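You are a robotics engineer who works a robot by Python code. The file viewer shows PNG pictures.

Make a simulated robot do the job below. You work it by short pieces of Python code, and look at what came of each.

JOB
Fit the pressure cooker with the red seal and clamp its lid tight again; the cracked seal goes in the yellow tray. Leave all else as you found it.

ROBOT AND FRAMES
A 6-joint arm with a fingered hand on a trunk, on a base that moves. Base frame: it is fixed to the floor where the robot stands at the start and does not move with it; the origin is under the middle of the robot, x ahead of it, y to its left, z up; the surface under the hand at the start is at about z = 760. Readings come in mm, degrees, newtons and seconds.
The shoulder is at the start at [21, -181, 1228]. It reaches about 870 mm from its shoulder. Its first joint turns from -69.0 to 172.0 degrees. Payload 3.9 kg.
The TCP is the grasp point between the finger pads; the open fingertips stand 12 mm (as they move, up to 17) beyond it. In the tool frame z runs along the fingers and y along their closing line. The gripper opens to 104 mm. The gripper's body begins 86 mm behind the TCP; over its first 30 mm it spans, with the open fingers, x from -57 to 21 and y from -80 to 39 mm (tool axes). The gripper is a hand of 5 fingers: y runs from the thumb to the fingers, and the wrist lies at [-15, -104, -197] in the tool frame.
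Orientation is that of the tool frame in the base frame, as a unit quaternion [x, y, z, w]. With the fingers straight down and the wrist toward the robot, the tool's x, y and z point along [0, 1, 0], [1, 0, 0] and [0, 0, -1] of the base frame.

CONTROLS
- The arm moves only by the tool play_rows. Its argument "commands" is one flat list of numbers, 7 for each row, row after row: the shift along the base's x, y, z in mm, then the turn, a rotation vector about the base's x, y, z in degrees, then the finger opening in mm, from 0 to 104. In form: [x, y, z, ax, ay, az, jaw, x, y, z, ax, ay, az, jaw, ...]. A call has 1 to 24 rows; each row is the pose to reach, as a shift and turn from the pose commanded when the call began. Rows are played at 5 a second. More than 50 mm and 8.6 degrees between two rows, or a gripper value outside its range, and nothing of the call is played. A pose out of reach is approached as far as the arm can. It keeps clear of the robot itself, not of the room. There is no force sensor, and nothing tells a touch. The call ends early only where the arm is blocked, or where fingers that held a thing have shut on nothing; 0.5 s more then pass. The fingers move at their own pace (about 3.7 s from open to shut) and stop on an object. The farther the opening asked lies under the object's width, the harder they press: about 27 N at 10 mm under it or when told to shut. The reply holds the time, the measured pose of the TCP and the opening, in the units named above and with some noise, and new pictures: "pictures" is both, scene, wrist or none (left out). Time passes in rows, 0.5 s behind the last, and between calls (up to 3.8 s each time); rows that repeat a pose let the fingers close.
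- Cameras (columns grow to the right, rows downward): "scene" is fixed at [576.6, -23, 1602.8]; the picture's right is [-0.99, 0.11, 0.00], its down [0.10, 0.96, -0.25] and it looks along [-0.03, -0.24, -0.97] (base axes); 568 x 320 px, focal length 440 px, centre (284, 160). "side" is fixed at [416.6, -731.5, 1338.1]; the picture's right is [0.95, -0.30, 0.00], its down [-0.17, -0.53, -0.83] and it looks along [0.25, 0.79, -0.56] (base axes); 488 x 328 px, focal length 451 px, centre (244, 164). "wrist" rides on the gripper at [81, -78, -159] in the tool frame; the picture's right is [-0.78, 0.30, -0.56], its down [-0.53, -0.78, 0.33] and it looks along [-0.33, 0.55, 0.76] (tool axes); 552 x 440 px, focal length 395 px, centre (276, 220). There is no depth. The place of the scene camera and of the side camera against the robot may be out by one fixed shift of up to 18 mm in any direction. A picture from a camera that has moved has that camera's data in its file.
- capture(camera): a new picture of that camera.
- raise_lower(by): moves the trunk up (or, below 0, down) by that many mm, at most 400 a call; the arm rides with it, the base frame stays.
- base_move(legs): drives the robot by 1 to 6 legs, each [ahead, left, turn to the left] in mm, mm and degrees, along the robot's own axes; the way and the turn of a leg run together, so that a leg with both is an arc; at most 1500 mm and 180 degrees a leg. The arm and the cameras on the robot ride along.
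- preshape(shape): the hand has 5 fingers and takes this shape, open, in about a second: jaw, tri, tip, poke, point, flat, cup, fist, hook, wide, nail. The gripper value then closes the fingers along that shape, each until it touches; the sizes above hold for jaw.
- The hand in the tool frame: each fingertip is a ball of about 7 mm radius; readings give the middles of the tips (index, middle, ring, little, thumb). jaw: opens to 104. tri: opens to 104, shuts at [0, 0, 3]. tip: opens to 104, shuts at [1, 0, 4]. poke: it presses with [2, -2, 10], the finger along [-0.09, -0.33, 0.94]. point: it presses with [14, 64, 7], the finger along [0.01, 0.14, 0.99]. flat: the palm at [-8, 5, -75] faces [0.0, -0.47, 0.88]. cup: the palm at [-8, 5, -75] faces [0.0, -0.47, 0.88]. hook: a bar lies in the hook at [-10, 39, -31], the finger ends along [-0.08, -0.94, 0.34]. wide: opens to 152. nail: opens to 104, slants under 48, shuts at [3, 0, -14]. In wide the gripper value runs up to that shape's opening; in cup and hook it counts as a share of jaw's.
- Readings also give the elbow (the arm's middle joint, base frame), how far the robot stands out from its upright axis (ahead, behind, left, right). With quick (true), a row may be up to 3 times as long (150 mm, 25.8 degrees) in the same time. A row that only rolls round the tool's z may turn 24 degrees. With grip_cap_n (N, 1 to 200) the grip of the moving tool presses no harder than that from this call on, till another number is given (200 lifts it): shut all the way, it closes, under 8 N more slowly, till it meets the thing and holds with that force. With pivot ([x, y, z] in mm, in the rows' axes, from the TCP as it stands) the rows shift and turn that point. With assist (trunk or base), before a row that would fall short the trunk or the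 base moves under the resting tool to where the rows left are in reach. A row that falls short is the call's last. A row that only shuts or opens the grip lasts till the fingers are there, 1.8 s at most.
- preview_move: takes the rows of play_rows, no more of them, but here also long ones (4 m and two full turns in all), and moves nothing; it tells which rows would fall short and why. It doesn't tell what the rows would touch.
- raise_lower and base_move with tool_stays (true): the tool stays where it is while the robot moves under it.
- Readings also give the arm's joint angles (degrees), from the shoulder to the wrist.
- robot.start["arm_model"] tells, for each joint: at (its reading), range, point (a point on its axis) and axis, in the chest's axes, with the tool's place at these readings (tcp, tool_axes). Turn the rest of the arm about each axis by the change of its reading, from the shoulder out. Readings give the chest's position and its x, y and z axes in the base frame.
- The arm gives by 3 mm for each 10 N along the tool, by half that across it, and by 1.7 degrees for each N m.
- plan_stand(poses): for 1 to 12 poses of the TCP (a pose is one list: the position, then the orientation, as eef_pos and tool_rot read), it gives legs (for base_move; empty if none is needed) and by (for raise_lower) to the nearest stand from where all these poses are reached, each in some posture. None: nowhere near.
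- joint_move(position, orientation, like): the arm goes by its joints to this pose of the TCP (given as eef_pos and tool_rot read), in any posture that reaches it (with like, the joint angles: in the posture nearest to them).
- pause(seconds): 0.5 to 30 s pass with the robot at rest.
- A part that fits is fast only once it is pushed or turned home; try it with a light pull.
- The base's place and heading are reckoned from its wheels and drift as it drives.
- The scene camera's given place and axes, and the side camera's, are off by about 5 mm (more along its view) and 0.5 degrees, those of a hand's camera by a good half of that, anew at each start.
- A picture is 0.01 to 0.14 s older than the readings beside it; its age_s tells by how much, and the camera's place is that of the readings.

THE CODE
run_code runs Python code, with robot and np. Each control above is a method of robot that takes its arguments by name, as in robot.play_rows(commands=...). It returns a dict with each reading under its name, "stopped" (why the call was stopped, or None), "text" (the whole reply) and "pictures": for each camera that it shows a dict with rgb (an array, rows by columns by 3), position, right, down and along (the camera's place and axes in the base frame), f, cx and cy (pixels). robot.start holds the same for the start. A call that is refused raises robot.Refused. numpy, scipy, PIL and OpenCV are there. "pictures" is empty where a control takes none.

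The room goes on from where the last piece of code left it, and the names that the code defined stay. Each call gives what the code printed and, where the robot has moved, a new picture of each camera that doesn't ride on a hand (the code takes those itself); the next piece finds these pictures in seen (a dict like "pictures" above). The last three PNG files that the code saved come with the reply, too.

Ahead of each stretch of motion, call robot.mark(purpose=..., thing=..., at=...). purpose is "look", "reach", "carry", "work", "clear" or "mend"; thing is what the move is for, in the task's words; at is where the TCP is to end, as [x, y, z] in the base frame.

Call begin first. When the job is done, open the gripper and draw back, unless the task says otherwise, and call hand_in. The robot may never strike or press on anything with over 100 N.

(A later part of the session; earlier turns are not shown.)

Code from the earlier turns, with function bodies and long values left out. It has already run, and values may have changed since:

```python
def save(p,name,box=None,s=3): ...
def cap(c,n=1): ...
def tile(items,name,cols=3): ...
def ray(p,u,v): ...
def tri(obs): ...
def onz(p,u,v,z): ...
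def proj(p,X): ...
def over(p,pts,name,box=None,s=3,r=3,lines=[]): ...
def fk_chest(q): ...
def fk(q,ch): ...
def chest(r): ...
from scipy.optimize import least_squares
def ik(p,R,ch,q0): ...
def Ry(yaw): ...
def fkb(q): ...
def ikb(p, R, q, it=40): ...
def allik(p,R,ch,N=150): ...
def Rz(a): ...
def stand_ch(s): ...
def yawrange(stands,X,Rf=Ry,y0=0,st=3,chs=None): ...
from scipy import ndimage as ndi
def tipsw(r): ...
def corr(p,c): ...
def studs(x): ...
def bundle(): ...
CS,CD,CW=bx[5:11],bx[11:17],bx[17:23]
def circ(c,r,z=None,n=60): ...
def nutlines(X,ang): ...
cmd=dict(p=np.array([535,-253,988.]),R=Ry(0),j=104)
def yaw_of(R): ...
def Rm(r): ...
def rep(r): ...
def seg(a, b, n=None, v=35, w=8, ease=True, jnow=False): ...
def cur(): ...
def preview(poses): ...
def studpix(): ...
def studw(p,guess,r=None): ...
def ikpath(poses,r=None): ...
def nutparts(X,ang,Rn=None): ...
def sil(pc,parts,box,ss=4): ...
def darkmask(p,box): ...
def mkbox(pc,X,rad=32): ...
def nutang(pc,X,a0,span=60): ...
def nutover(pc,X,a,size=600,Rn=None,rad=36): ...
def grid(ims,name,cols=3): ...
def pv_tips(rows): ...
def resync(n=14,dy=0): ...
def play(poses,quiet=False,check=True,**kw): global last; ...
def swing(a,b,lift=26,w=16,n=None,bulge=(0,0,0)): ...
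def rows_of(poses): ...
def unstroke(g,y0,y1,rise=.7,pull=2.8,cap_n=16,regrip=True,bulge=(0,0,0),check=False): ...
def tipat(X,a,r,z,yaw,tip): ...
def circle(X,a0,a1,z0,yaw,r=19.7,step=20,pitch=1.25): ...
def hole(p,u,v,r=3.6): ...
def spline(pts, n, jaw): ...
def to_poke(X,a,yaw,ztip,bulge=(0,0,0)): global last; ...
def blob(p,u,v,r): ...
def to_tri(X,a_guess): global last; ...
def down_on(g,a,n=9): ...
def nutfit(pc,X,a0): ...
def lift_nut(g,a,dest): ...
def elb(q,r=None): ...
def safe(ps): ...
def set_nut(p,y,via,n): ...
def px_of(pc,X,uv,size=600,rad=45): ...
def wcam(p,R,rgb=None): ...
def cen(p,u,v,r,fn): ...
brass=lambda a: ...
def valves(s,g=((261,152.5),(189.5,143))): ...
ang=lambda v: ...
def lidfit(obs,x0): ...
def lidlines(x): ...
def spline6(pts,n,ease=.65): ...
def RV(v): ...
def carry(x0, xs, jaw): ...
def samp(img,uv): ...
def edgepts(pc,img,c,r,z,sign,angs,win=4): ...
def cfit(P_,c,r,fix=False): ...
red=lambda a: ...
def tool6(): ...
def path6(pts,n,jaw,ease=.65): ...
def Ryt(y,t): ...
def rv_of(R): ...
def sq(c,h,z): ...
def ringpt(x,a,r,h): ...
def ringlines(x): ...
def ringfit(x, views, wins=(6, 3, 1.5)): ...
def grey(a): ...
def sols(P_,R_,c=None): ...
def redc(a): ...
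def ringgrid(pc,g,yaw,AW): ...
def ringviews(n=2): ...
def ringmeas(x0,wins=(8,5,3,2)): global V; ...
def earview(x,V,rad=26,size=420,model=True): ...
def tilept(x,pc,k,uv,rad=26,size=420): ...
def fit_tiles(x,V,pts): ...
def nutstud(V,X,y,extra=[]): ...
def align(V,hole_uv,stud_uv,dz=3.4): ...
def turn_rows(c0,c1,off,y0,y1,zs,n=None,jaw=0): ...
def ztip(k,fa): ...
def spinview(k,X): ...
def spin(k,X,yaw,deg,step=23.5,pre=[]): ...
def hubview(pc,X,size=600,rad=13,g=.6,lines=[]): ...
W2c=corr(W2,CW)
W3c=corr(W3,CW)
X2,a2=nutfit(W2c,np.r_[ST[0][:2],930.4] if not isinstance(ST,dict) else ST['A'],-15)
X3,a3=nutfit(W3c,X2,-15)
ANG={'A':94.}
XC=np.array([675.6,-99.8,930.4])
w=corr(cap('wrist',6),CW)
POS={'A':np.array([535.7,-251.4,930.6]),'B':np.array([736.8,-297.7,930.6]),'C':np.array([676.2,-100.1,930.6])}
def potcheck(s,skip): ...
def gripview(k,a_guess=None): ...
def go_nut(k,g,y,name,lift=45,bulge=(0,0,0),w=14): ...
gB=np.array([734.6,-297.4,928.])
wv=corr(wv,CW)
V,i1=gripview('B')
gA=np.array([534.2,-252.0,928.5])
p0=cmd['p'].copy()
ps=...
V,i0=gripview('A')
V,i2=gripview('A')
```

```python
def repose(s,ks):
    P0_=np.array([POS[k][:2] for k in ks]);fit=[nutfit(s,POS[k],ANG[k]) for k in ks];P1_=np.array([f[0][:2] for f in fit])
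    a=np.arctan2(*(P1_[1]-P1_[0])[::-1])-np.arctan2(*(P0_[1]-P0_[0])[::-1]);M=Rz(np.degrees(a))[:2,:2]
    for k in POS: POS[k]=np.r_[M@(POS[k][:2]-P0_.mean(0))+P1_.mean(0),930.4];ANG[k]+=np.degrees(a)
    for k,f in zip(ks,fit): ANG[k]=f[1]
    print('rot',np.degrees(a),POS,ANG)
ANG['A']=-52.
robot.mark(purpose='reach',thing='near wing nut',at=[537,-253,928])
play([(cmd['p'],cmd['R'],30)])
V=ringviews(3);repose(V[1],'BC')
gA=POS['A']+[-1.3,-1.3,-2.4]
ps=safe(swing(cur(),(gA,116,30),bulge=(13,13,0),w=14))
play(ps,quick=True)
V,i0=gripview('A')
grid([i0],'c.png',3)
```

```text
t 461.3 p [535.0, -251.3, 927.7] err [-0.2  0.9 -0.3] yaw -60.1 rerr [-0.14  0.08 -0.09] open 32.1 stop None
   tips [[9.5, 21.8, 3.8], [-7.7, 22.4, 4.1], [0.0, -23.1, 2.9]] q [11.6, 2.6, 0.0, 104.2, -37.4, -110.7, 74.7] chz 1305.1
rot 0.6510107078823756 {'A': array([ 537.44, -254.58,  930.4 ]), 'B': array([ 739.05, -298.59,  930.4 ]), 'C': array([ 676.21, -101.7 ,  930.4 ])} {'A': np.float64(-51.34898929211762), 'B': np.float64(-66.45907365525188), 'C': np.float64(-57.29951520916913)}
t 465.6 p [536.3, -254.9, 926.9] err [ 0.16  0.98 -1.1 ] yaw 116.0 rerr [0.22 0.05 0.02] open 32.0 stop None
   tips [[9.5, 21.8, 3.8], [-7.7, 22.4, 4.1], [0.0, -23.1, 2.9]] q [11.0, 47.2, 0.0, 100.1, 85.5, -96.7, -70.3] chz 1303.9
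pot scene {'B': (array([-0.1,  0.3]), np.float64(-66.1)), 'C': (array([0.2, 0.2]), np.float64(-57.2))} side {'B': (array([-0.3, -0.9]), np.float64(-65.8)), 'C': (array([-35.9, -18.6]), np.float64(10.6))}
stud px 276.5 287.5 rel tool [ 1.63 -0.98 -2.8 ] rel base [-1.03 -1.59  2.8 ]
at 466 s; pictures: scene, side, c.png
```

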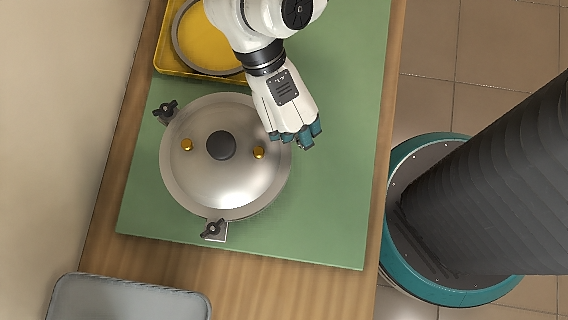

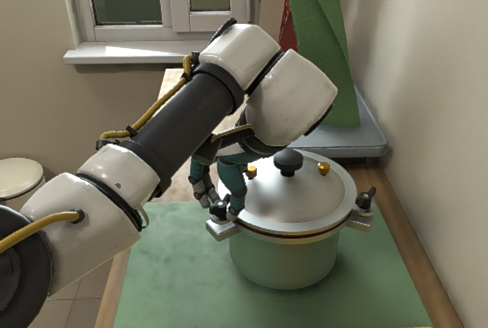

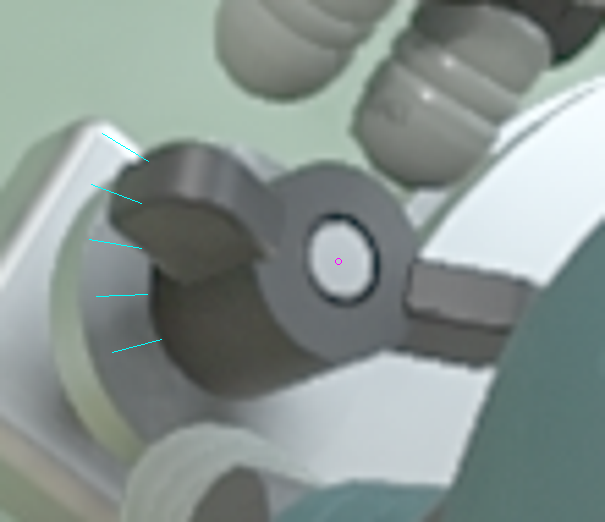

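```python
gA=gA+[-.5,-.5,0]
robot.mark(purpose='work',thing='near wing nut',at=gA.tolist())
play([(cmd['p'],cmd['R'],0)],grip_cap_n=22)
V,i1=gripview('A')
play(safe(seg(cur(),(gA+[0,1,-.2],56,0))))
V,i2=gripview('A')
grid([i0,i1,i2],'c.png',3)
```

```text
t 467.8 p [536.4, -255.4, 926.7] err [ 0.26  0.48 -1.3 ] yaw 116.0 rerr [0.2  0.16 0.02] open 10.6 stop None
   tips [[8.0, 10.9, 4.2], [-8.0, 12.6, 3.9], [1.5, -12.4, 3.2]] q [11.1, 47.2, 0.0, 99.9, 85.5, -96.8, -70.4] chz 1303.9
pot scene {'B': (array([-0.3,  0.3]), np.float64(-66.3)), 'C': (array([0.3, 0.2]), np.float64(-57.8))} side {'B': (array([-0.3, -0.9]), np.float64(-65.8)), 'C': (array([-27.1,   7.9]), np.float64(-0.2))}
stud px 277.5 286.5 rel tool [ 1.28 -0.23 -2.8 ] rel base [-1.05 -0.77  2.8 ]
t 470.1 p [534.9, -255.4, 926.5] err [-0.74 -0.02 -1.3 ] yaw 55.8 rerr [ 0.47 -0.02 -0.19] open 10.1 stop None
   tips [[8.0, 10.9, 4.2], [-9.6, 11.6, 3.9], [0.6, -11.7, 1.4]] q [-18.5, 62.7, 0.0, 122.3, 55.0, -50.3, 3.7] chz 1303.9
pot scene {'B': (array([ 0.1, -0. ]), np.float64(-66.0)), 'C': (array([-0.3, -0. ]), np.float64(-58.2))} side {'B': (array([ 0.2, -0.9]), np.float64(-64.5)), 'C': (array([-0.6, -1.6]), np.float64(-55.9))}
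stud px 278.5 285.5 rel tool [ 0.93  0.51 -2.8 ] rel base [-0.49  0.95  2.8 ]
at 470 s; pictures: scene, side, c.png
```

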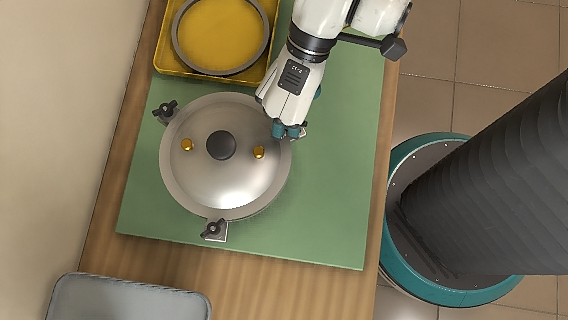

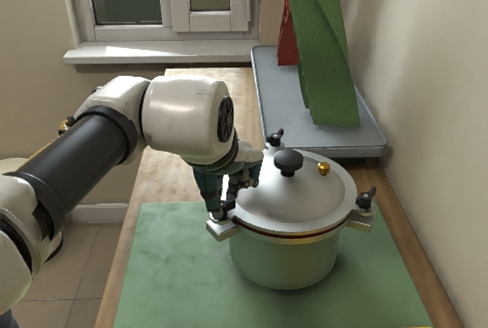

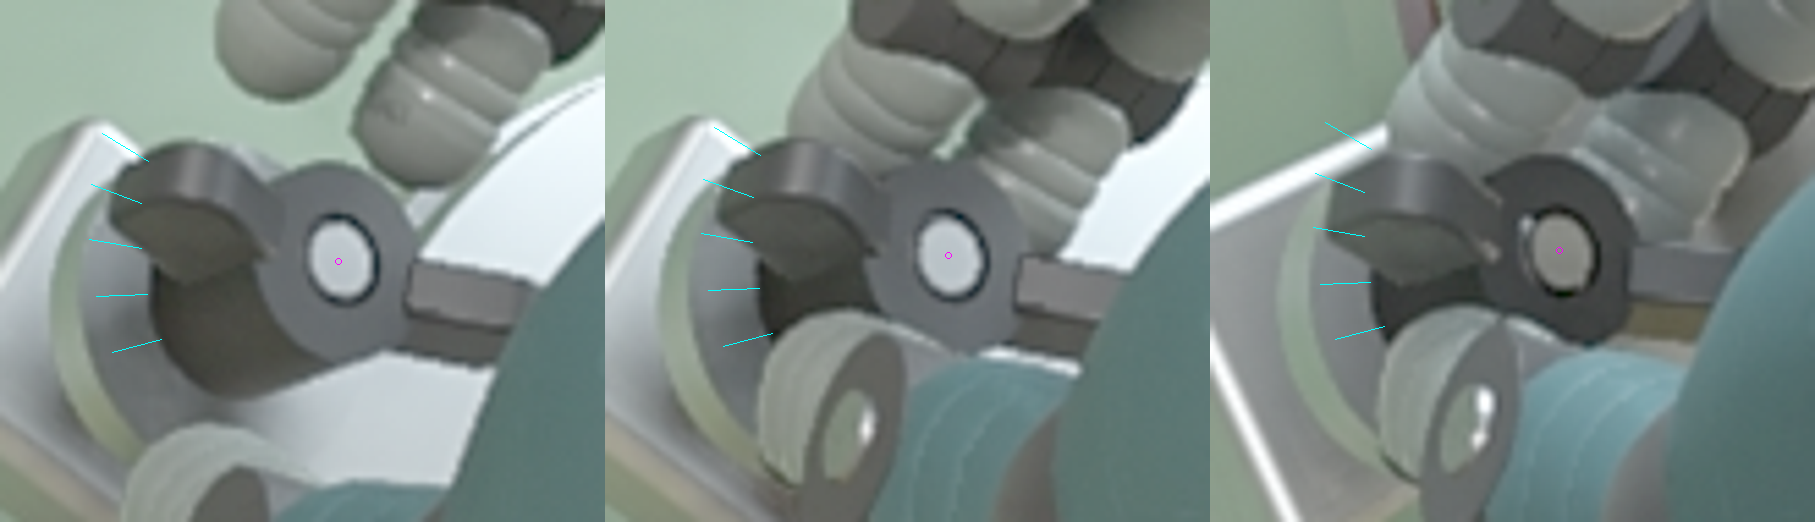

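```python
play(safe(seg(cur(),(gA+[0,1.6,-.3],11,0))),check=False)
V,i3=gripview('A')
grid([i1,i2,i3],'c.png',3)
```

```text
t 471.9 p [536.1, -255.0, 927.3] err [ 0.46 -0.22 -0.4 ] yaw 11.0 rerr [-0.02  0.16 -0.04] open 9.4 stop None
   tips [[7.6, 10.4, 4.7], [-9.6, 11.6, 3.9], [-0.9, -12.4, 3.5]] q [-9.4, 30.6, 0.0, 125.8, 10.4, -81.0, 35.6] chz 1305.7
pot scene {'B': (array([0.5, 0. ]), np.float64(-65.6)), 'C': (array([-0.9, -0.1]), np.float64(-58.8))} side {'B': (array([ 0.7, -0.7]), np.float64(-64.3)), 'C': (array([-0.8, -1.8]), np.float64(-54.8))}
stud px 278.5 287.5 rel tool [ 0.59 -0.41 -2.8 ] rel base [-0.52  0.5   2.8 ]
at 472 s; pictures: scene, side, c.png
```

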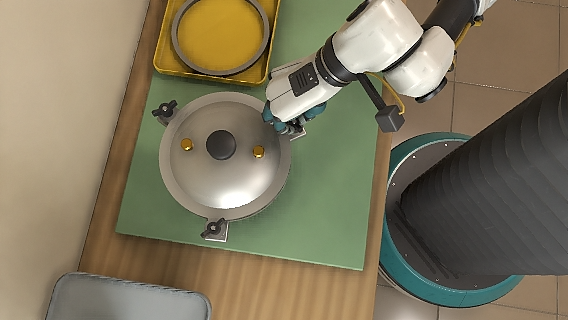

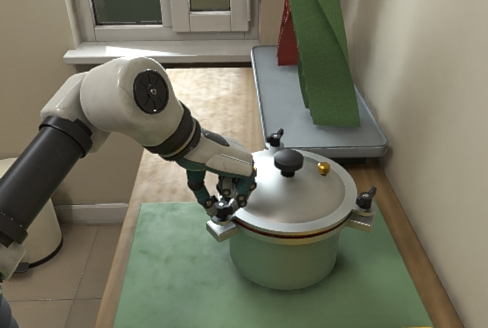

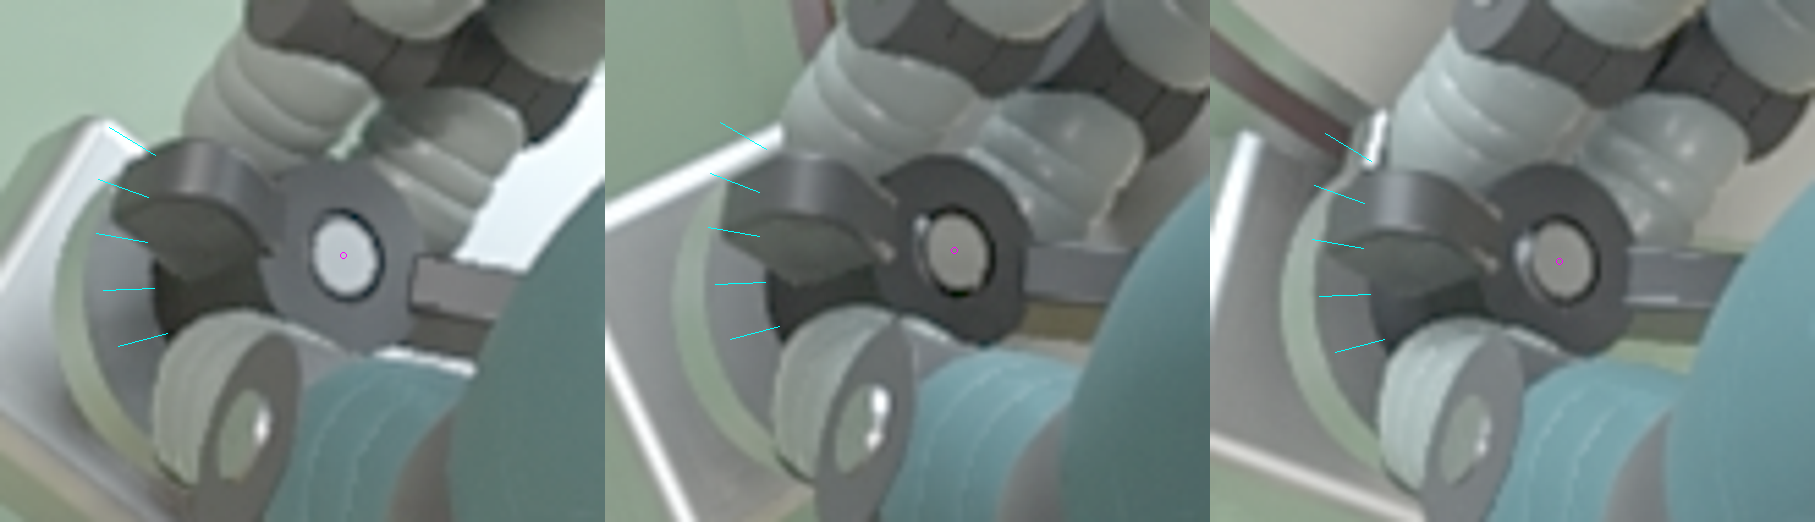

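```python
play(safe(seg(cur(),(gA+[.3,1.6,-.4],-34,0))),check=False)
V,i4=gripview('A')
grid([i2,i3,i4],'c.png',3)
Xf=onz(V[0],278.5,287.5,930.4)
grid([hubview(V[0],Xf),hubview(W3c,X3)],'b.png',3)
```

```text
t 473.8 p [537.5, -253.8, 928.0] err [1.56 0.98 0.4 ] yaw -34.3 rerr [-0.3  -0.16 -0.31] open 9.3 stop None
   tips [[7.8, 9.3, 2.5], [-9.1, 12.8, 4.2], [-3.0, -12.6, 2.2]] q [4.0, 6.5, 0.0, 114.4, -27.5, -99.4, 55.9] chz 1304.3
pot scene {'B': (array([ 0.6, -0. ]), np.float64(-65.3)), 'C': (array([-0.7, -0.3]), np.float64(-56.4))} side {'B': (array([ 0.8, -0.5]), np.float64(-64.4)), 'C': (array([-1. , -2.3]), np.float64(-54.7))}
stud px 280.5 287.5 rel tool [-0.45  0.15 -2.8 ] rel base [-0.13 -0.46  2.8 ]
at 474 s; pictures: scene, side, c.png, b.png
```

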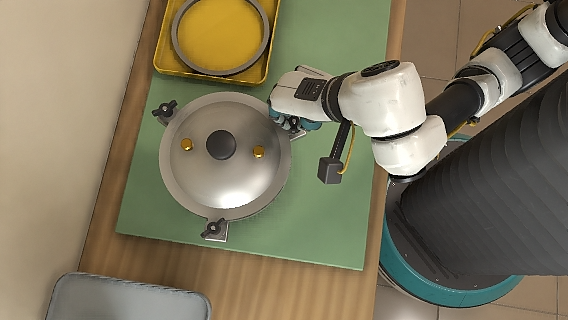

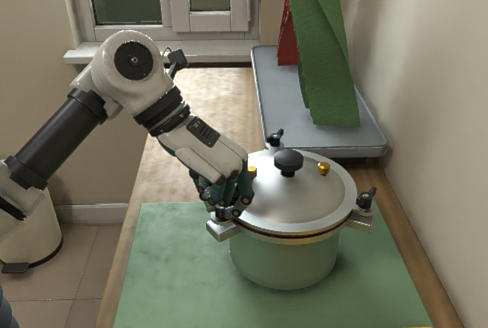

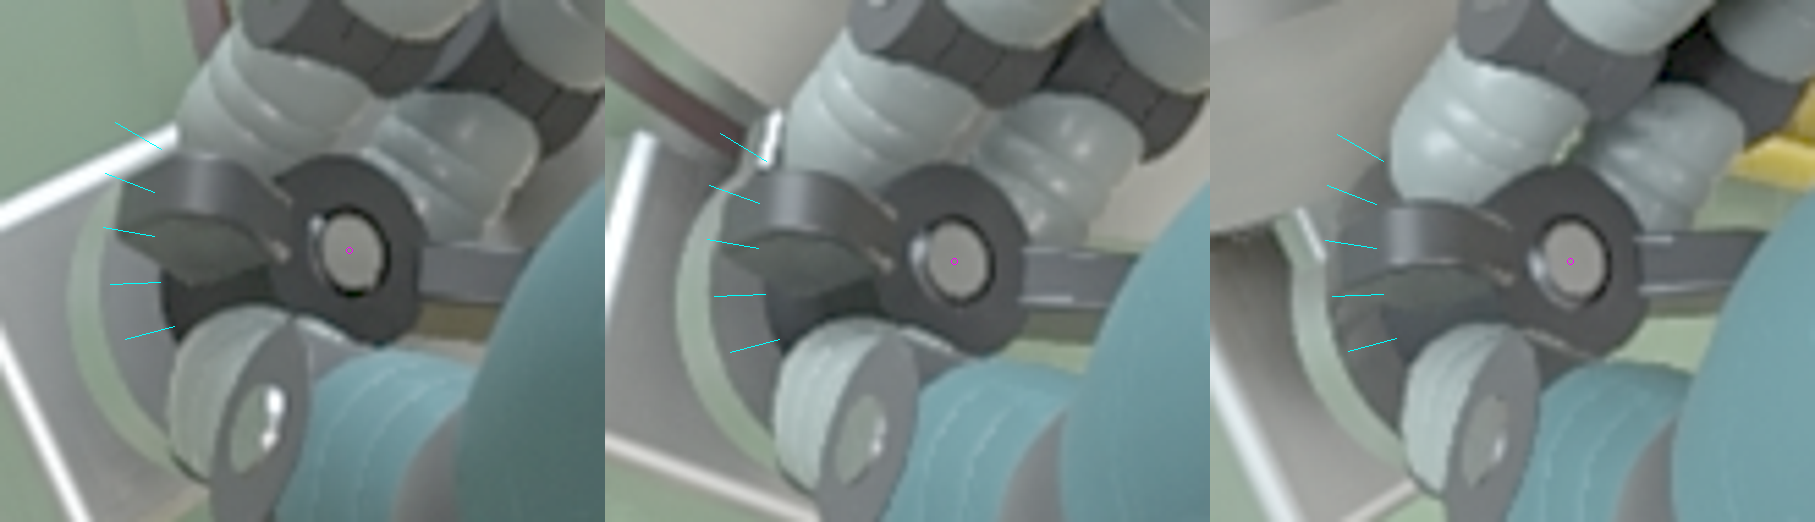

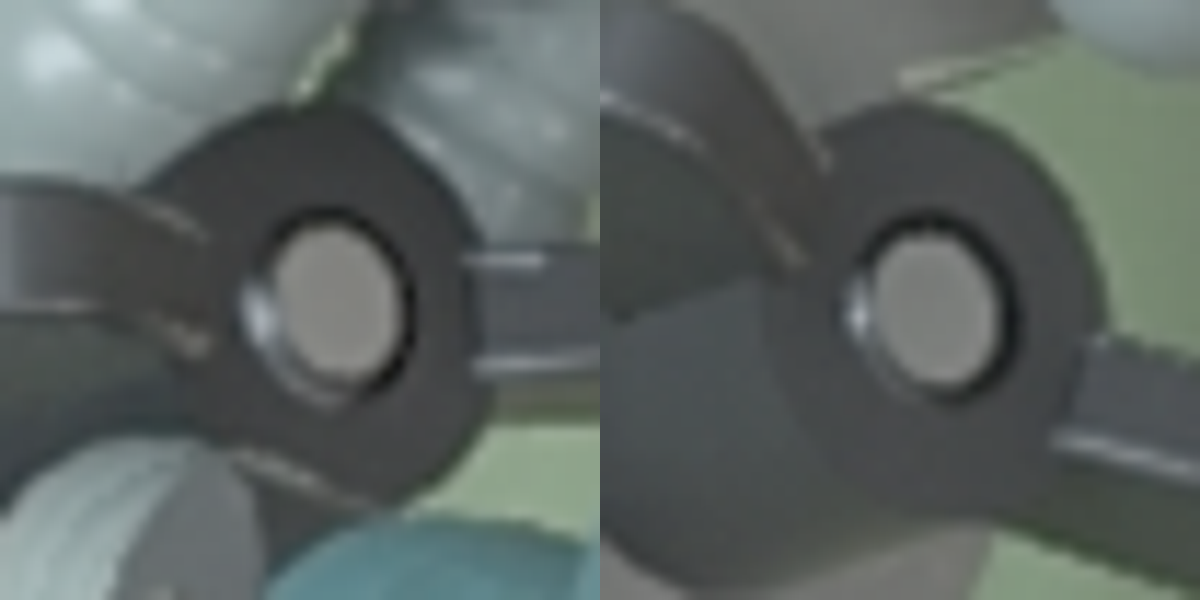

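```python
HV={'A-34':V[0]}
play(safe(seg(cur(),(gA+[.6,1.6,-.4],-60,0))))
V,i5=gripview('A');HV['A-60']=V[0]
grid([i3,i4,i5],'c.png',3)
Xf=onz(V[0],278.5,287.5,930.4)
grid([hubview(V[0],Xf),hubview(W3c,X3)],'b.png',3)
```

```text
t 475.2 p [539.5, -254.4, 926.5] err [ 3.26  0.38 -1.1 ] yaw -60.1 rerr [-0.19 -0.17 -0.09] open 9.4 stop None
   tips [[7.8, 9.3, 2.5], [-9.1, 12.8, 4.2], [-3.0, -12.6, 2.2]] q [11.5, 3.2, 0.0, 104.3, -36.9, -110.4, 75.0] chz 1304.3
pot scene {'B': (array([ 0.5, -0.1]), np.float64(-65.8)), 'C': (array([-0.7, -0.4]), np.float64(-57.1))} side {'B': (array([ 0.6, -0.9]), np.float64(-64.1)), 'C': (array([-1.3, -2.2]), np.float64(-54.8))}
stud px 279.5 288.5 rel tool [-0.1  -0.59 -2.8 ] rel base [-0.39  0.46  2.8 ]
at 475 s; pictures: scene, side, c.png, b.png
```

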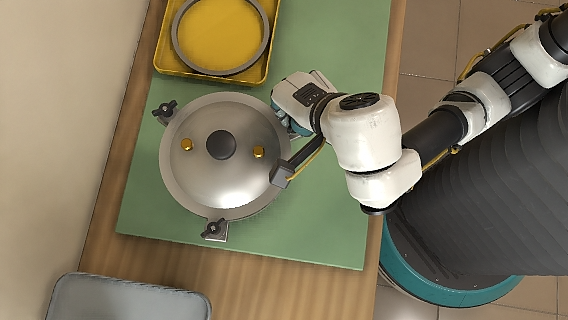

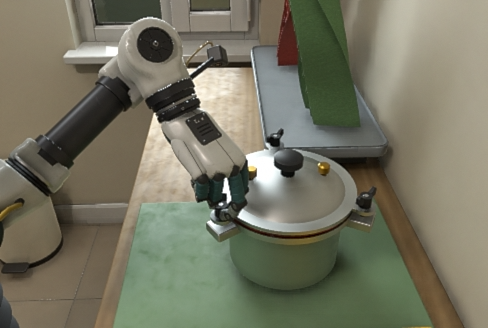

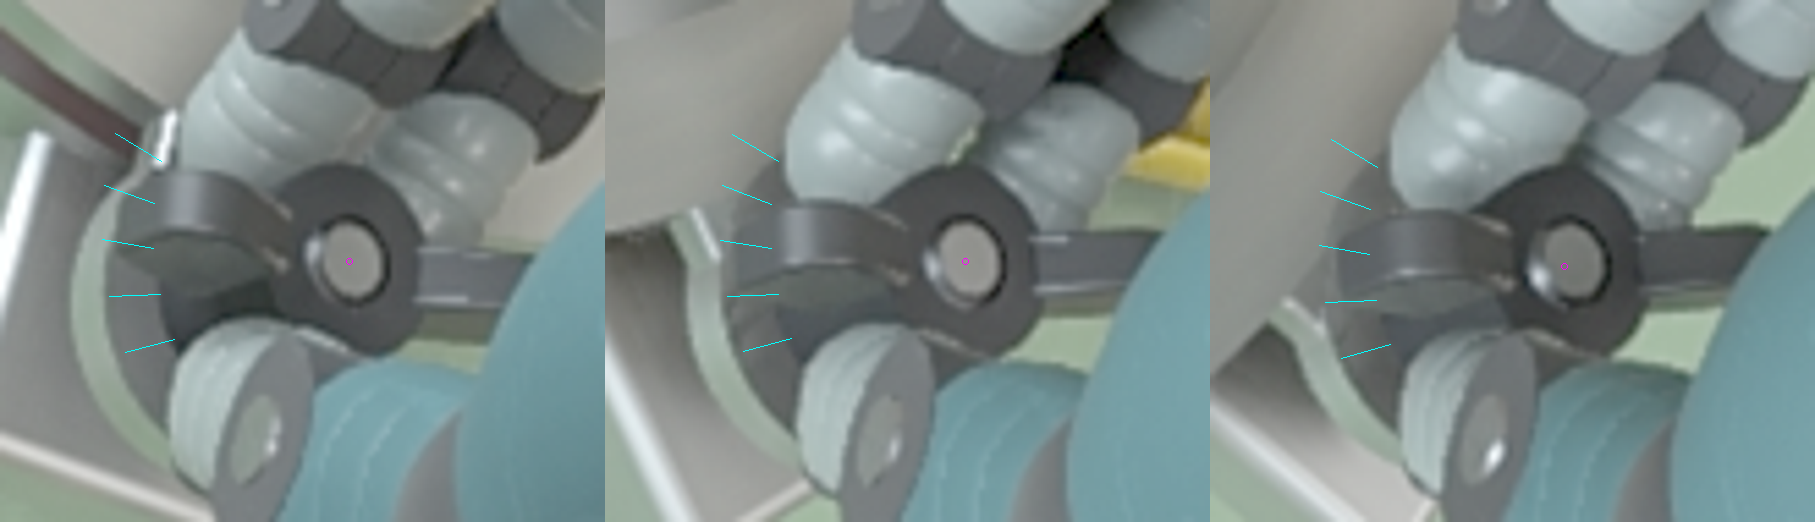

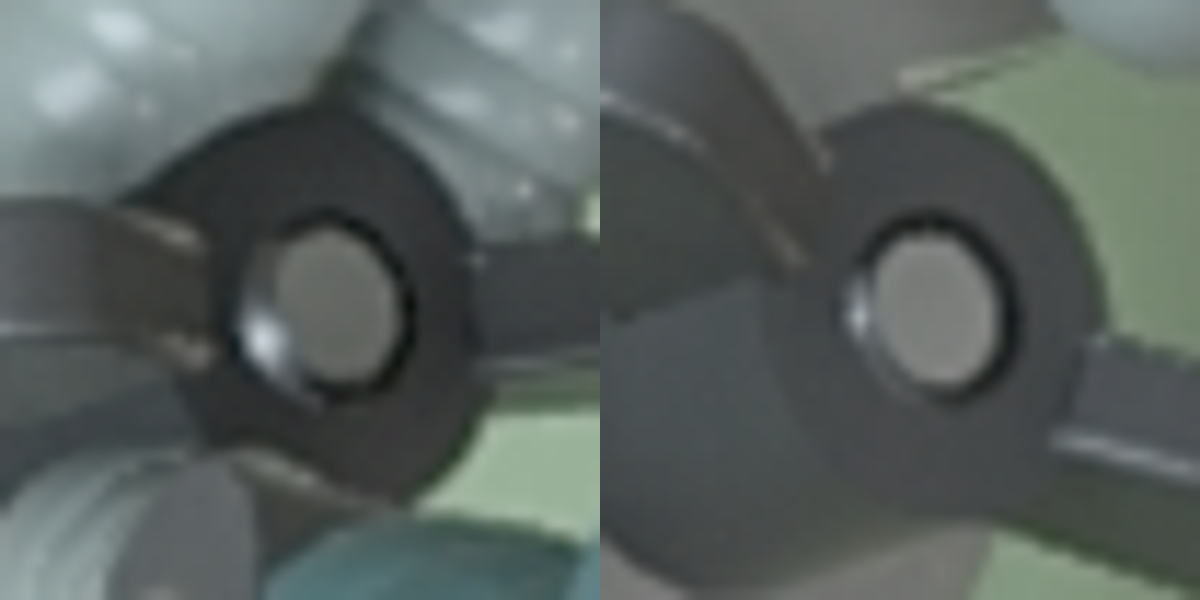

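```python
def studh(pc,X,rs=3.15,rh=4.15,free=False,show=None):
    # X: rough stud top. Fit stud disc + bore edge (far side) -> stand-out h
    u,v=proj(pc,X);sc_=pc['f']/((X-pc['position'])@pc['along']);n=int(7.5*sc_)
    u0,v0=int(u)-n,int(v)-n;G=np.sqrt(pc['rgb'][v0:v0+2*n+1,u0:u0+2*n+1].astype(float).mean(2));G=G**2
    S_=4;uu,vv=np.meshgrid(u0+(np.arange((2*n+1)*S_)+.5)/S_,v0+(np.arange((2*n+1)*S_)+.5)/S_)
    D_=((uu-pc['cx'])/pc['f'])[...,None]*pc['right']+((vv-pc['cy'])/pc['f'])[...,None]*pc['down']+pc['along']
    T=D_[...,:2]/-D_[...,2:];Q=pc['position'][:2]+T*(pc['position'][2]-X[2])-X[:2]
    t=T.mean((0,1));tn=t/np.linalg.norm(t)
    ds=lambda A:A.reshape(2*n+1,S_,2*n+1,S_,*A.shape[2:]).mean((1,3))
    sg=lambda d:np.clip(d/.15+.5,0,1)
    def model(x):
        q=Q-x[:2];r1=np.linalg.norm(q,axis=2);r2=np.linalg.norm(q+T*x[2],axis=2)
        a=sg((x[4] if free else rs)-r1);b=(1-a)*sg((x[5] if free else rh)-r2);c=1-a-b
        return np.stack([ds(ndi.gaussian_filter(k,abs(x[3])*S_)) for k in(a,b,c)],-1)
    x=np.array([0,0,0,.5,rs,rh])
    for it in range(3):
        q=ds(Q)-x[:2];r=np.linalg.norm(q,axis=2);M=(r<6)&((q@tn>-.35*r)|(r<2.3)) if it else r<7
        def res(x):
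            A_=model(x)[M];co=np.linalg.lstsq(A_,G[M],rcond=None)[0];return A_@co-G[M]
        o=least_squares(res,x,diff_step=None,x_scale=1);x=o.x
    return x.round(2),round(np.sqrt(np.mean(o.fun**2)),1)
def findstud(pc,X):
    g=pc['rgb'].astype(float).mean(2);sc_=pc['f']/((X-pc['position'])@pc['along'])/2.1
    yy,xx=np.mgrid[-13:14,-13:14];rr=np.hypot(xx/.9,yy/1.08)/sc_
    ker=(rr<5.5)/np.sum(rr<5.5)-((rr>7)&(rr<11))/np.sum((rr>7)&(rr<11))
    u,v=proj(pc,X).astype(int);s_=ndi.convolve(np.log(g+8),ker)[v-10:v+11,u-10:u+11];j,i=np.unravel_index(s_.argmax(),s_.shape)
    return onz(pc,u-10+i+.5,v-10+j+.5,X[2])
for nm,pc,X in [('W2',W2c,X2),('W3',W3c,X3),('A-34',HV['A-34'],POS['A']),('A-60',HV['A-60'],POS['A']),('Cfirst',wv,POS['C']+[2,0,0]),('C-1022',w,XC)]:
    Xs_=findstud(pc,X);print(nm,Xs_,studh(pc,Xs_,free=True),studh(pc,Xs_))
```

```text
W2 [ 531.96 -251.74  930.37] (array([ 0.11, -0.42, -0.45,  0.43,  3.25,  4.23]), np.float64(3.4)) (array([ 0.15, -0.46, -0.68,  0.36,  3.15,  4.15]), np.float64(3.9))
W3 [ 531.89 -251.74  930.37] (array([ 0.36, -0.24, -0.56,  0.32,  3.19,  4.16]), np.float64(2.6)) (array([ 0.33, -0.18,  8.77,  0.11,  3.15,  4.15]), np.float64(6.7))
A-34 [ 538.5  -255.33  930.4 ] (array([ 0.07, -0.47, 44.36,  0.21,  3.13,  5.12]), np.float64(5.4)) (array([ 0.1 , -0.53, -0.14,  0.35,  3.15,  4.15]), np.float64(3.4))
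A-60 [ 538.85 -255.25  930.4 ] (array([ 0.42,  2.34, -5.26,  0.64,  0.97,  3.03]), np.float64(9.9)) (array([-0.39, -1.65, -0.22,  0.  ,  3.15,  4.15]), np.float64(3.1))
Cfirst [ 678.18 -100.17  930.4 ] (array([ 0.15, -0.37, -0.58,  0.41,  3.15,  3.86]), np.float64(2.8)) (array([ 0.17, -0.34, -0.36,  0.34,  3.15,  4.15]), np.float64(3.0))
C-1022 [676.03 -99.62 930.4 ] (array([ 0.16, -0.21, -1.64,  0.32,  3.18,  4.27]), np.float64(3.6)) (array([ 0.19, -0.23, -1.77,  0.33,  3.15,  4.15]), np.float64(3.8))
at 475 s; pictures: none, as the robot has not moved
```

```python
ANG['A']=-32.
gC=np.array([674.8,-103.0,928.])
p0=cmd['p'].copy()
ps=path6([(p0+[1,0,30],-59),((565,-215,978),-15),((625,-140,978),55),(gC+[-14,-6,38],96),(gC+[-1,0,20],104),(gC,104)],20,30,ease=.55)
print(np.c_[[p for p,_,_ in ps],ikpath(ps)])
safe(ps)
robot.mark(purpose='reach',thing='left wing nut',at=gC.tolist())
play([(cmd['p'],cmd['R'],30)],quiet=True)
HV['Aopen']=corr(cap('wrist',6),CW)
play(ps,quick=True)
V,i0=gripview('C');HV['Copen']=corr(cap('wrist',6),CW)
grid([i0,hubview(HV['Aopen'],findstud(HV['Aopen'],POS['A'])),hubview(HV['Copen'],findstud(HV['Copen'],POS['C']))],'c.png',3)
```

```text
[[ 536.73 -254.78  949.36  -59.56   12.78    4.26  107.03  -36.21 -113.65   72.24    0.  ]
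 [ 537.9  -254.49  960.31  -58.18   13.58    4.56  108.27  -36.14 -114.54   69.97    0.  ]
 [ 540.57 -251.52  966.09  -54.1    13.61    4.65  109.64  -35.41 -113.4    66.24    0.  ]
 [ 545.13 -244.98  971.21  -46.57   13.23    4.74  111.63  -33.48 -110.73   60.13    0.  ]
 [ 551.46 -235.2   975.13  -36.01   12.55    5.28  114.    -29.49 -107.03   52.2     0.  ]
 [ 559.03 -223.59  977.45  -23.85   11.84    6.74  116.17  -23.15 -103.22   43.76    0.  ]
 [ 566.81 -212.54  978.    -12.51   11.38    8.99  117.48  -15.69  -99.97   36.51    0.  ]
 [ 575.28 -201.04  978.     -1.56   11.4    11.73  117.86   -7.52  -97.02   29.76    0.  ]
 [ 584.73 -188.36  978.      9.75   12.07   14.81  117.27    1.53  -94.15   22.6     0.  ]
 [ 594.83 -175.18  978.     21.25   13.51   17.86  115.56   11.06  -91.5    14.69    0.  ]
 [ 605.17 -162.26  978.     32.75   15.79   20.47  112.67   20.55  -89.46    5.72    0.  ]
 [ 615.36 -150.32  978.     44.06   18.89   22.35  108.62   29.52  -88.49   -4.3     0.  ]
 [ 625.01 -139.99  978.     55.01   22.68   23.4   103.55   37.47  -88.89  -15.02    0.  ]
 [ 633.37 -131.44  977.31   65.42   26.8    23.65   97.71   43.9   -90.55  -25.9     0.  ]
 [ 640.8  -124.15  975.31   75.12   31.13   23.18   91.16   48.46  -93.05  -36.58    0.  ]
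 [ 648.22 -117.76  972.24   83.99   35.68   22.18   83.81   51.1   -95.88  -46.88    0.  ]
 [ 656.07 -112.05  968.42   91.9    40.45   20.87   75.63   51.99  -98.46  -56.71    0.  ]
 [ 665.58 -106.47  962.17   99.37   46.05   19.29   65.24   51.2  -100.25  -67.21    0.  ]
 [ 673.95 -103.    946.58  104.     50.73   17.93   54.24   49.23  -99.15  -76.28    0.  ]
 [ 674.8  -103.    928.    104.     50.98   17.5    50.37   48.48  -96.62  -78.9     0.  ]]
t 481.9 p [673.8, -100.2, 929.1] err [-1.   2.8  1.1] yaw 103.9 rerr [ 0.34  0.04 -0.11] open 30.6 stop None
   tips [[7.9, 21.8, 4.2], [-9.2, 22.4, 4.4], [-0.6, -23.1, 2.2]] q [50.6, 17.1, 0.0, 51.7, 48.3, -97.0, -77.9] chz 1305.1
pot scene {'A': (array([7.3, 3.2]), np.float64(-77.8)), 'B': (array([-15.7,  -3.4]), np.float64(28.3))} side {'A': (array([-0.9, -8. ]), np.float64(-22.4)), 'B': (array([ 0.9, -0.3]), np.float64(-64.8))}
stud px 272.5 291.5 rel tool [ 2.99 -3.91 -2.8 ] rel base [-1.96 -4.51  2.8 ]
at 482 s; pictures: scene, side, c.png
```

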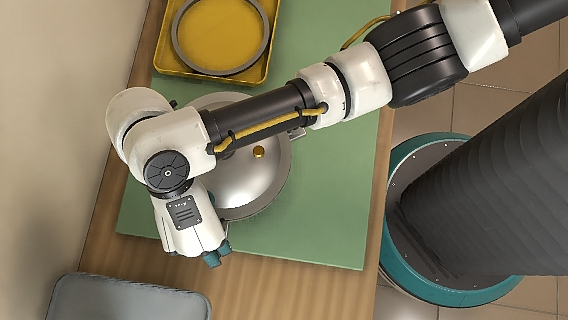

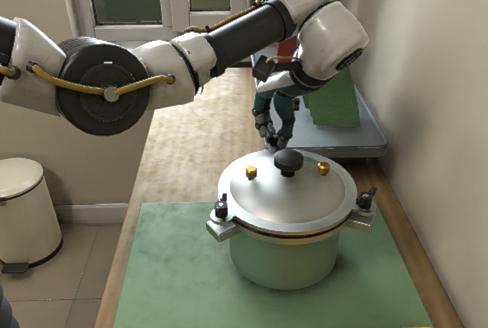

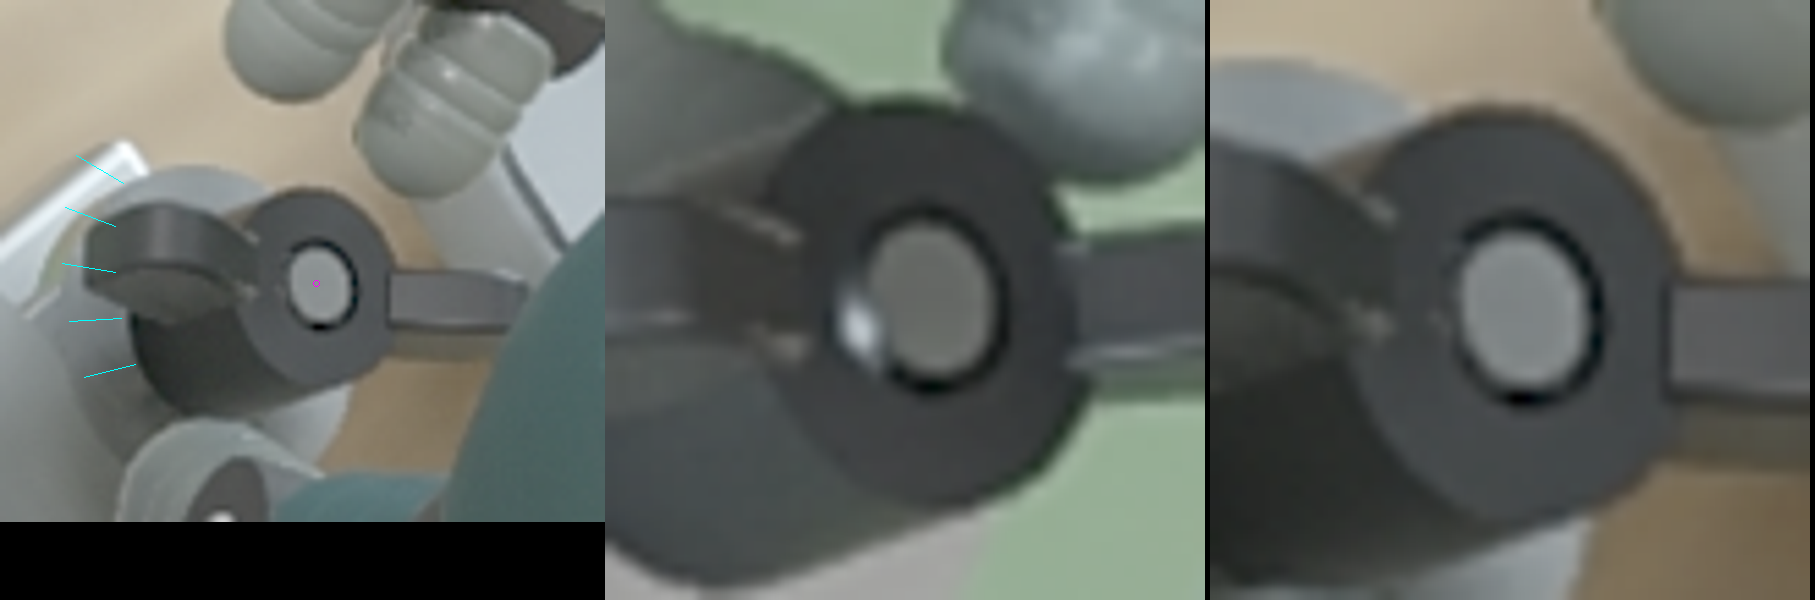

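```python
robot.mark(purpose='work',thing='left wing nut',at=gC.tolist())
p1=gC+[-1,-2,-.4]
play([(p1,cmd['R'],27),(p1,cmd['R'],0)],grip_cap_n=22,check=False)
V,i1=gripview('C')
play(safe(seg(cur(),(gC+[0,0,-.3],29,0))),check=False)
V,i2=gripview('C')
grid([i0,i1,i2],'c.png',3)
```

```text
t 483.9 p [673.2, -104.3, 928.2] err [-0.6  0.7  0.6] yaw 103.9 rerr [ 0.34  0.04 -0.11] open 12.0 stop None
   tips [[7.7, 10.4, 3.2], [-9.8, 12.9, 3.7], [-0.3, -13.3, 2.4]] q [50.2, 17.4, 0.0, 52.1, 48.6, -97.0, -77.9] chz 1305.1
pot scene {'A': (array([ 0.8, -1.1]), np.float64(-79.6)), 'B': (array([1. , 0.1]), np.float64(-64.8))} side {'A': (array([-1.1, -9. ]), np.float64(-21.8)), 'B': (array([ 0.8, -0.4]), np.float64(-64.6))}
stud px 278.5 288.5 rel tool [ 0.42 -0.88 -2.8 ] rel base [-0.19 -0.95  2.8 ]
t 486.7 p [674.1, -103.2, 927.2] err [-0.7 -0.2 -0.5] yaw 28.8 rerr [-0.06 -0.1  -0.18] open 10.6 stop None
   tips [[9.0, 8.2, 3.5], [-8.2, 13.1, 4.1], [-1.8, -11.3, 1.1]] q [28.1, 8.5, 0.0, 86.3, 7.7, -76.9, 0.7] chz 1305.2
pot scene {'A': (array([-0.8, -1.1]), np.float64(-30.1)), 'B': (array([ 0.6, -0. ]), np.float64(-66.0))} side {'A': (array([-1.3, -8.5]), np.float64(-22.7)), 'B': (array([ 0. , -1.7]), np.float64(-64.2))}
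stud px 278.5 288.5 rel tool [ 0.42 -0.88 -2.8 ] rel base [-0.97 -0.06  2.8 ]
at 487 s; pictures: scene, side, c.png
```

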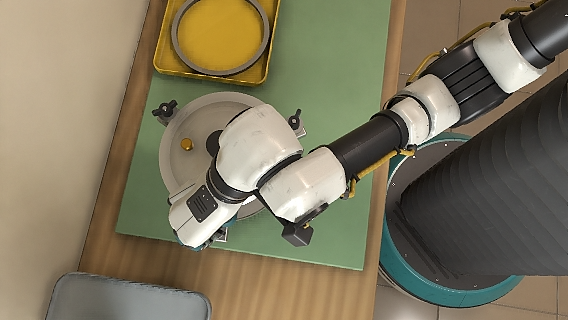

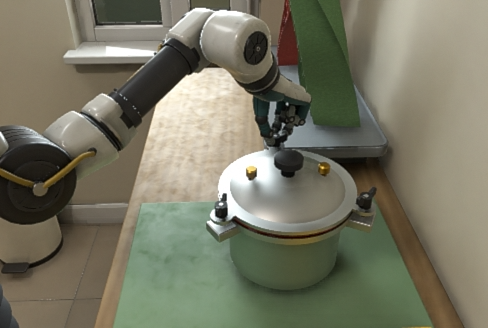

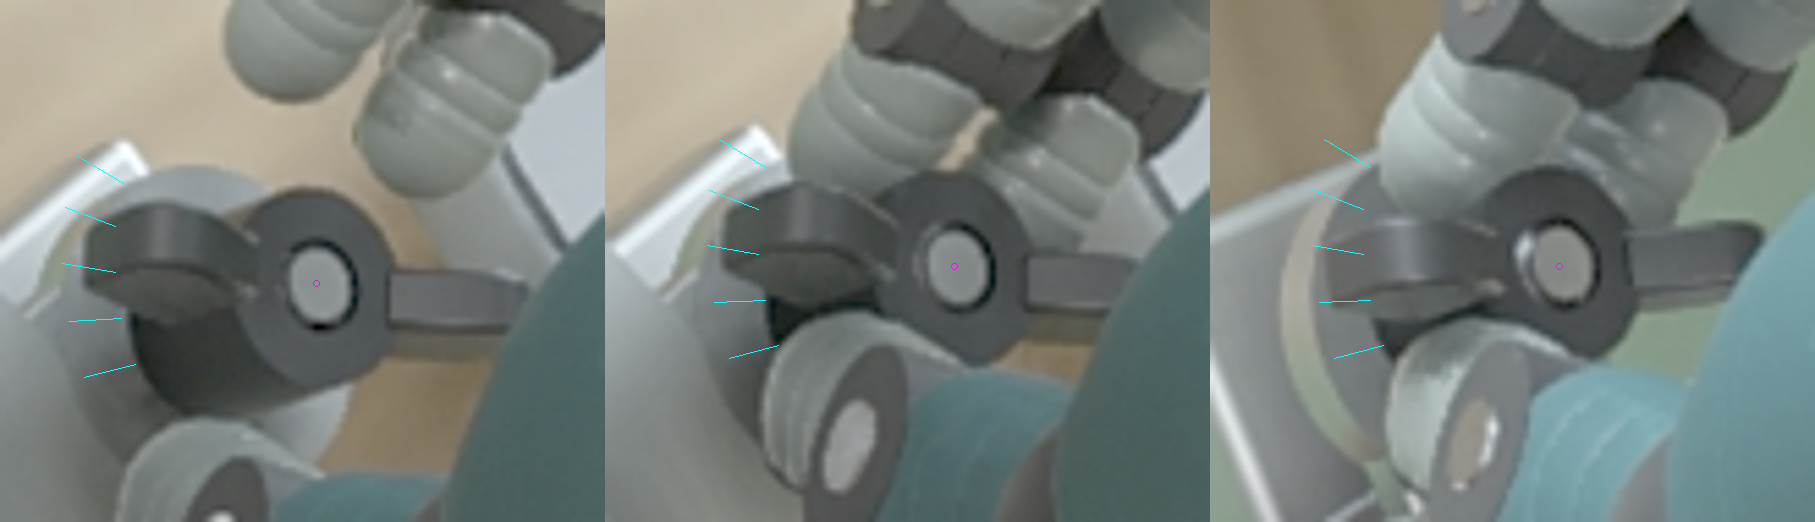

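```python
play(safe(seg(cur(),(gC+[0,0.3,-.5],-21,0))),check=False)
V,i3=gripview('C');HV['C-21']=V[0]
grid([i1,i2,i3],'c.png',3)
```

```text
t 488.7 p [675.8, -99.4, 925.8] err [ 1.   3.3 -1.7] yaw -21.0 rerr [ 0.19 -0.28 -0.03] open 11.4 stop None
   tips [[7.7, 7.0, 2.9], [-9.9, 14.1, 4.0], [-1.8, -11.6, 2.6]] q [32.7, -2.6, 0.0, 74.0, -30.9, -82.1, 49.8] chz 1305.3
pot scene {'A': (array([-0. , -0.9]), np.float64(-32.8)), 'B': (array([ 0.3, -0.8]), np.float64(-65.2))} side {'A': (array([-2.1, -8.8]), np.float64(-27.0)), 'B': (array([-0.1, -2. ]), np.float64(-64.6))}
stud px 280.5 288.5 rel tool [-0.62 -0.31 -2.8 ] rel base [-0.51 -0.47  2.8 ]
at 489 s; pictures: scene, side, c.png
```

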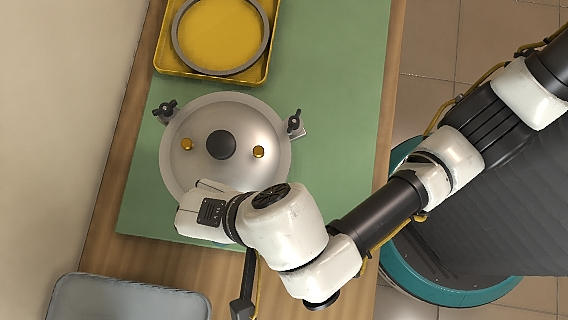

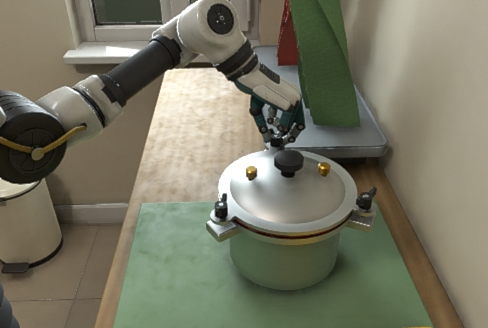

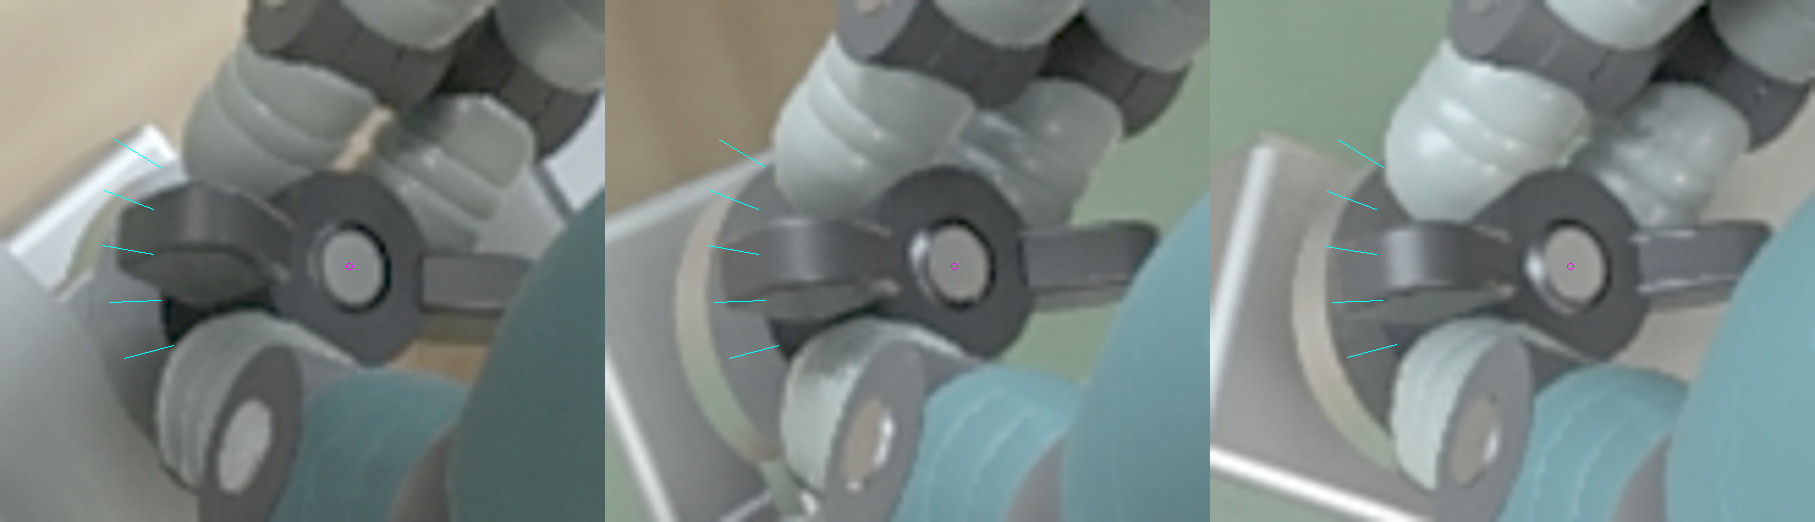

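```python
play(safe(seg(cur(),(gC+[.5,0.8,-.6],-66,0))))
V,i4=gripview('C');HV['C-66']=V[0]
grid([i2,i3,i4],'c.png',3)
grid([hubview(HV[k],findstud(HV[k],POS['C'])) for k in('Copen','C-21','C-66')],'b.png',3)
```

```text
t 490.6 p [676.6, -100.2, 926.4] err [ 1.3  2.  -1. ] yaw -65.6 rerr [-0.34 -0.07  0.37] open 9.4 stop None
   tips [[7.7, 5.0, 1.8], [-7.6, 14.9, 4.1], [-4.4, -13.2, 1.3]] q [47.7, -5.0, 0.0, 45.7, -40.7, -97.9, 95.7] chz 1305.5
pot scene {'A': (array([-1.4, -3.3]), np.float64(-31.7)), 'B': (array([-0.3, -0.6]), np.float64(-65.2))} side {'A': (array([ -3.1, -11.5]), np.float64(-25.4)), 'B': (array([-0.4, -1.6]), np.float64(-65.6))}
stud px 283.5 290.5 rel tool [-2.54 -0.39 -2.8 ] rel base [-2.48 -0.68  2.8 ]
at 491 s; pictures: scene, side, c.png, b.png
```

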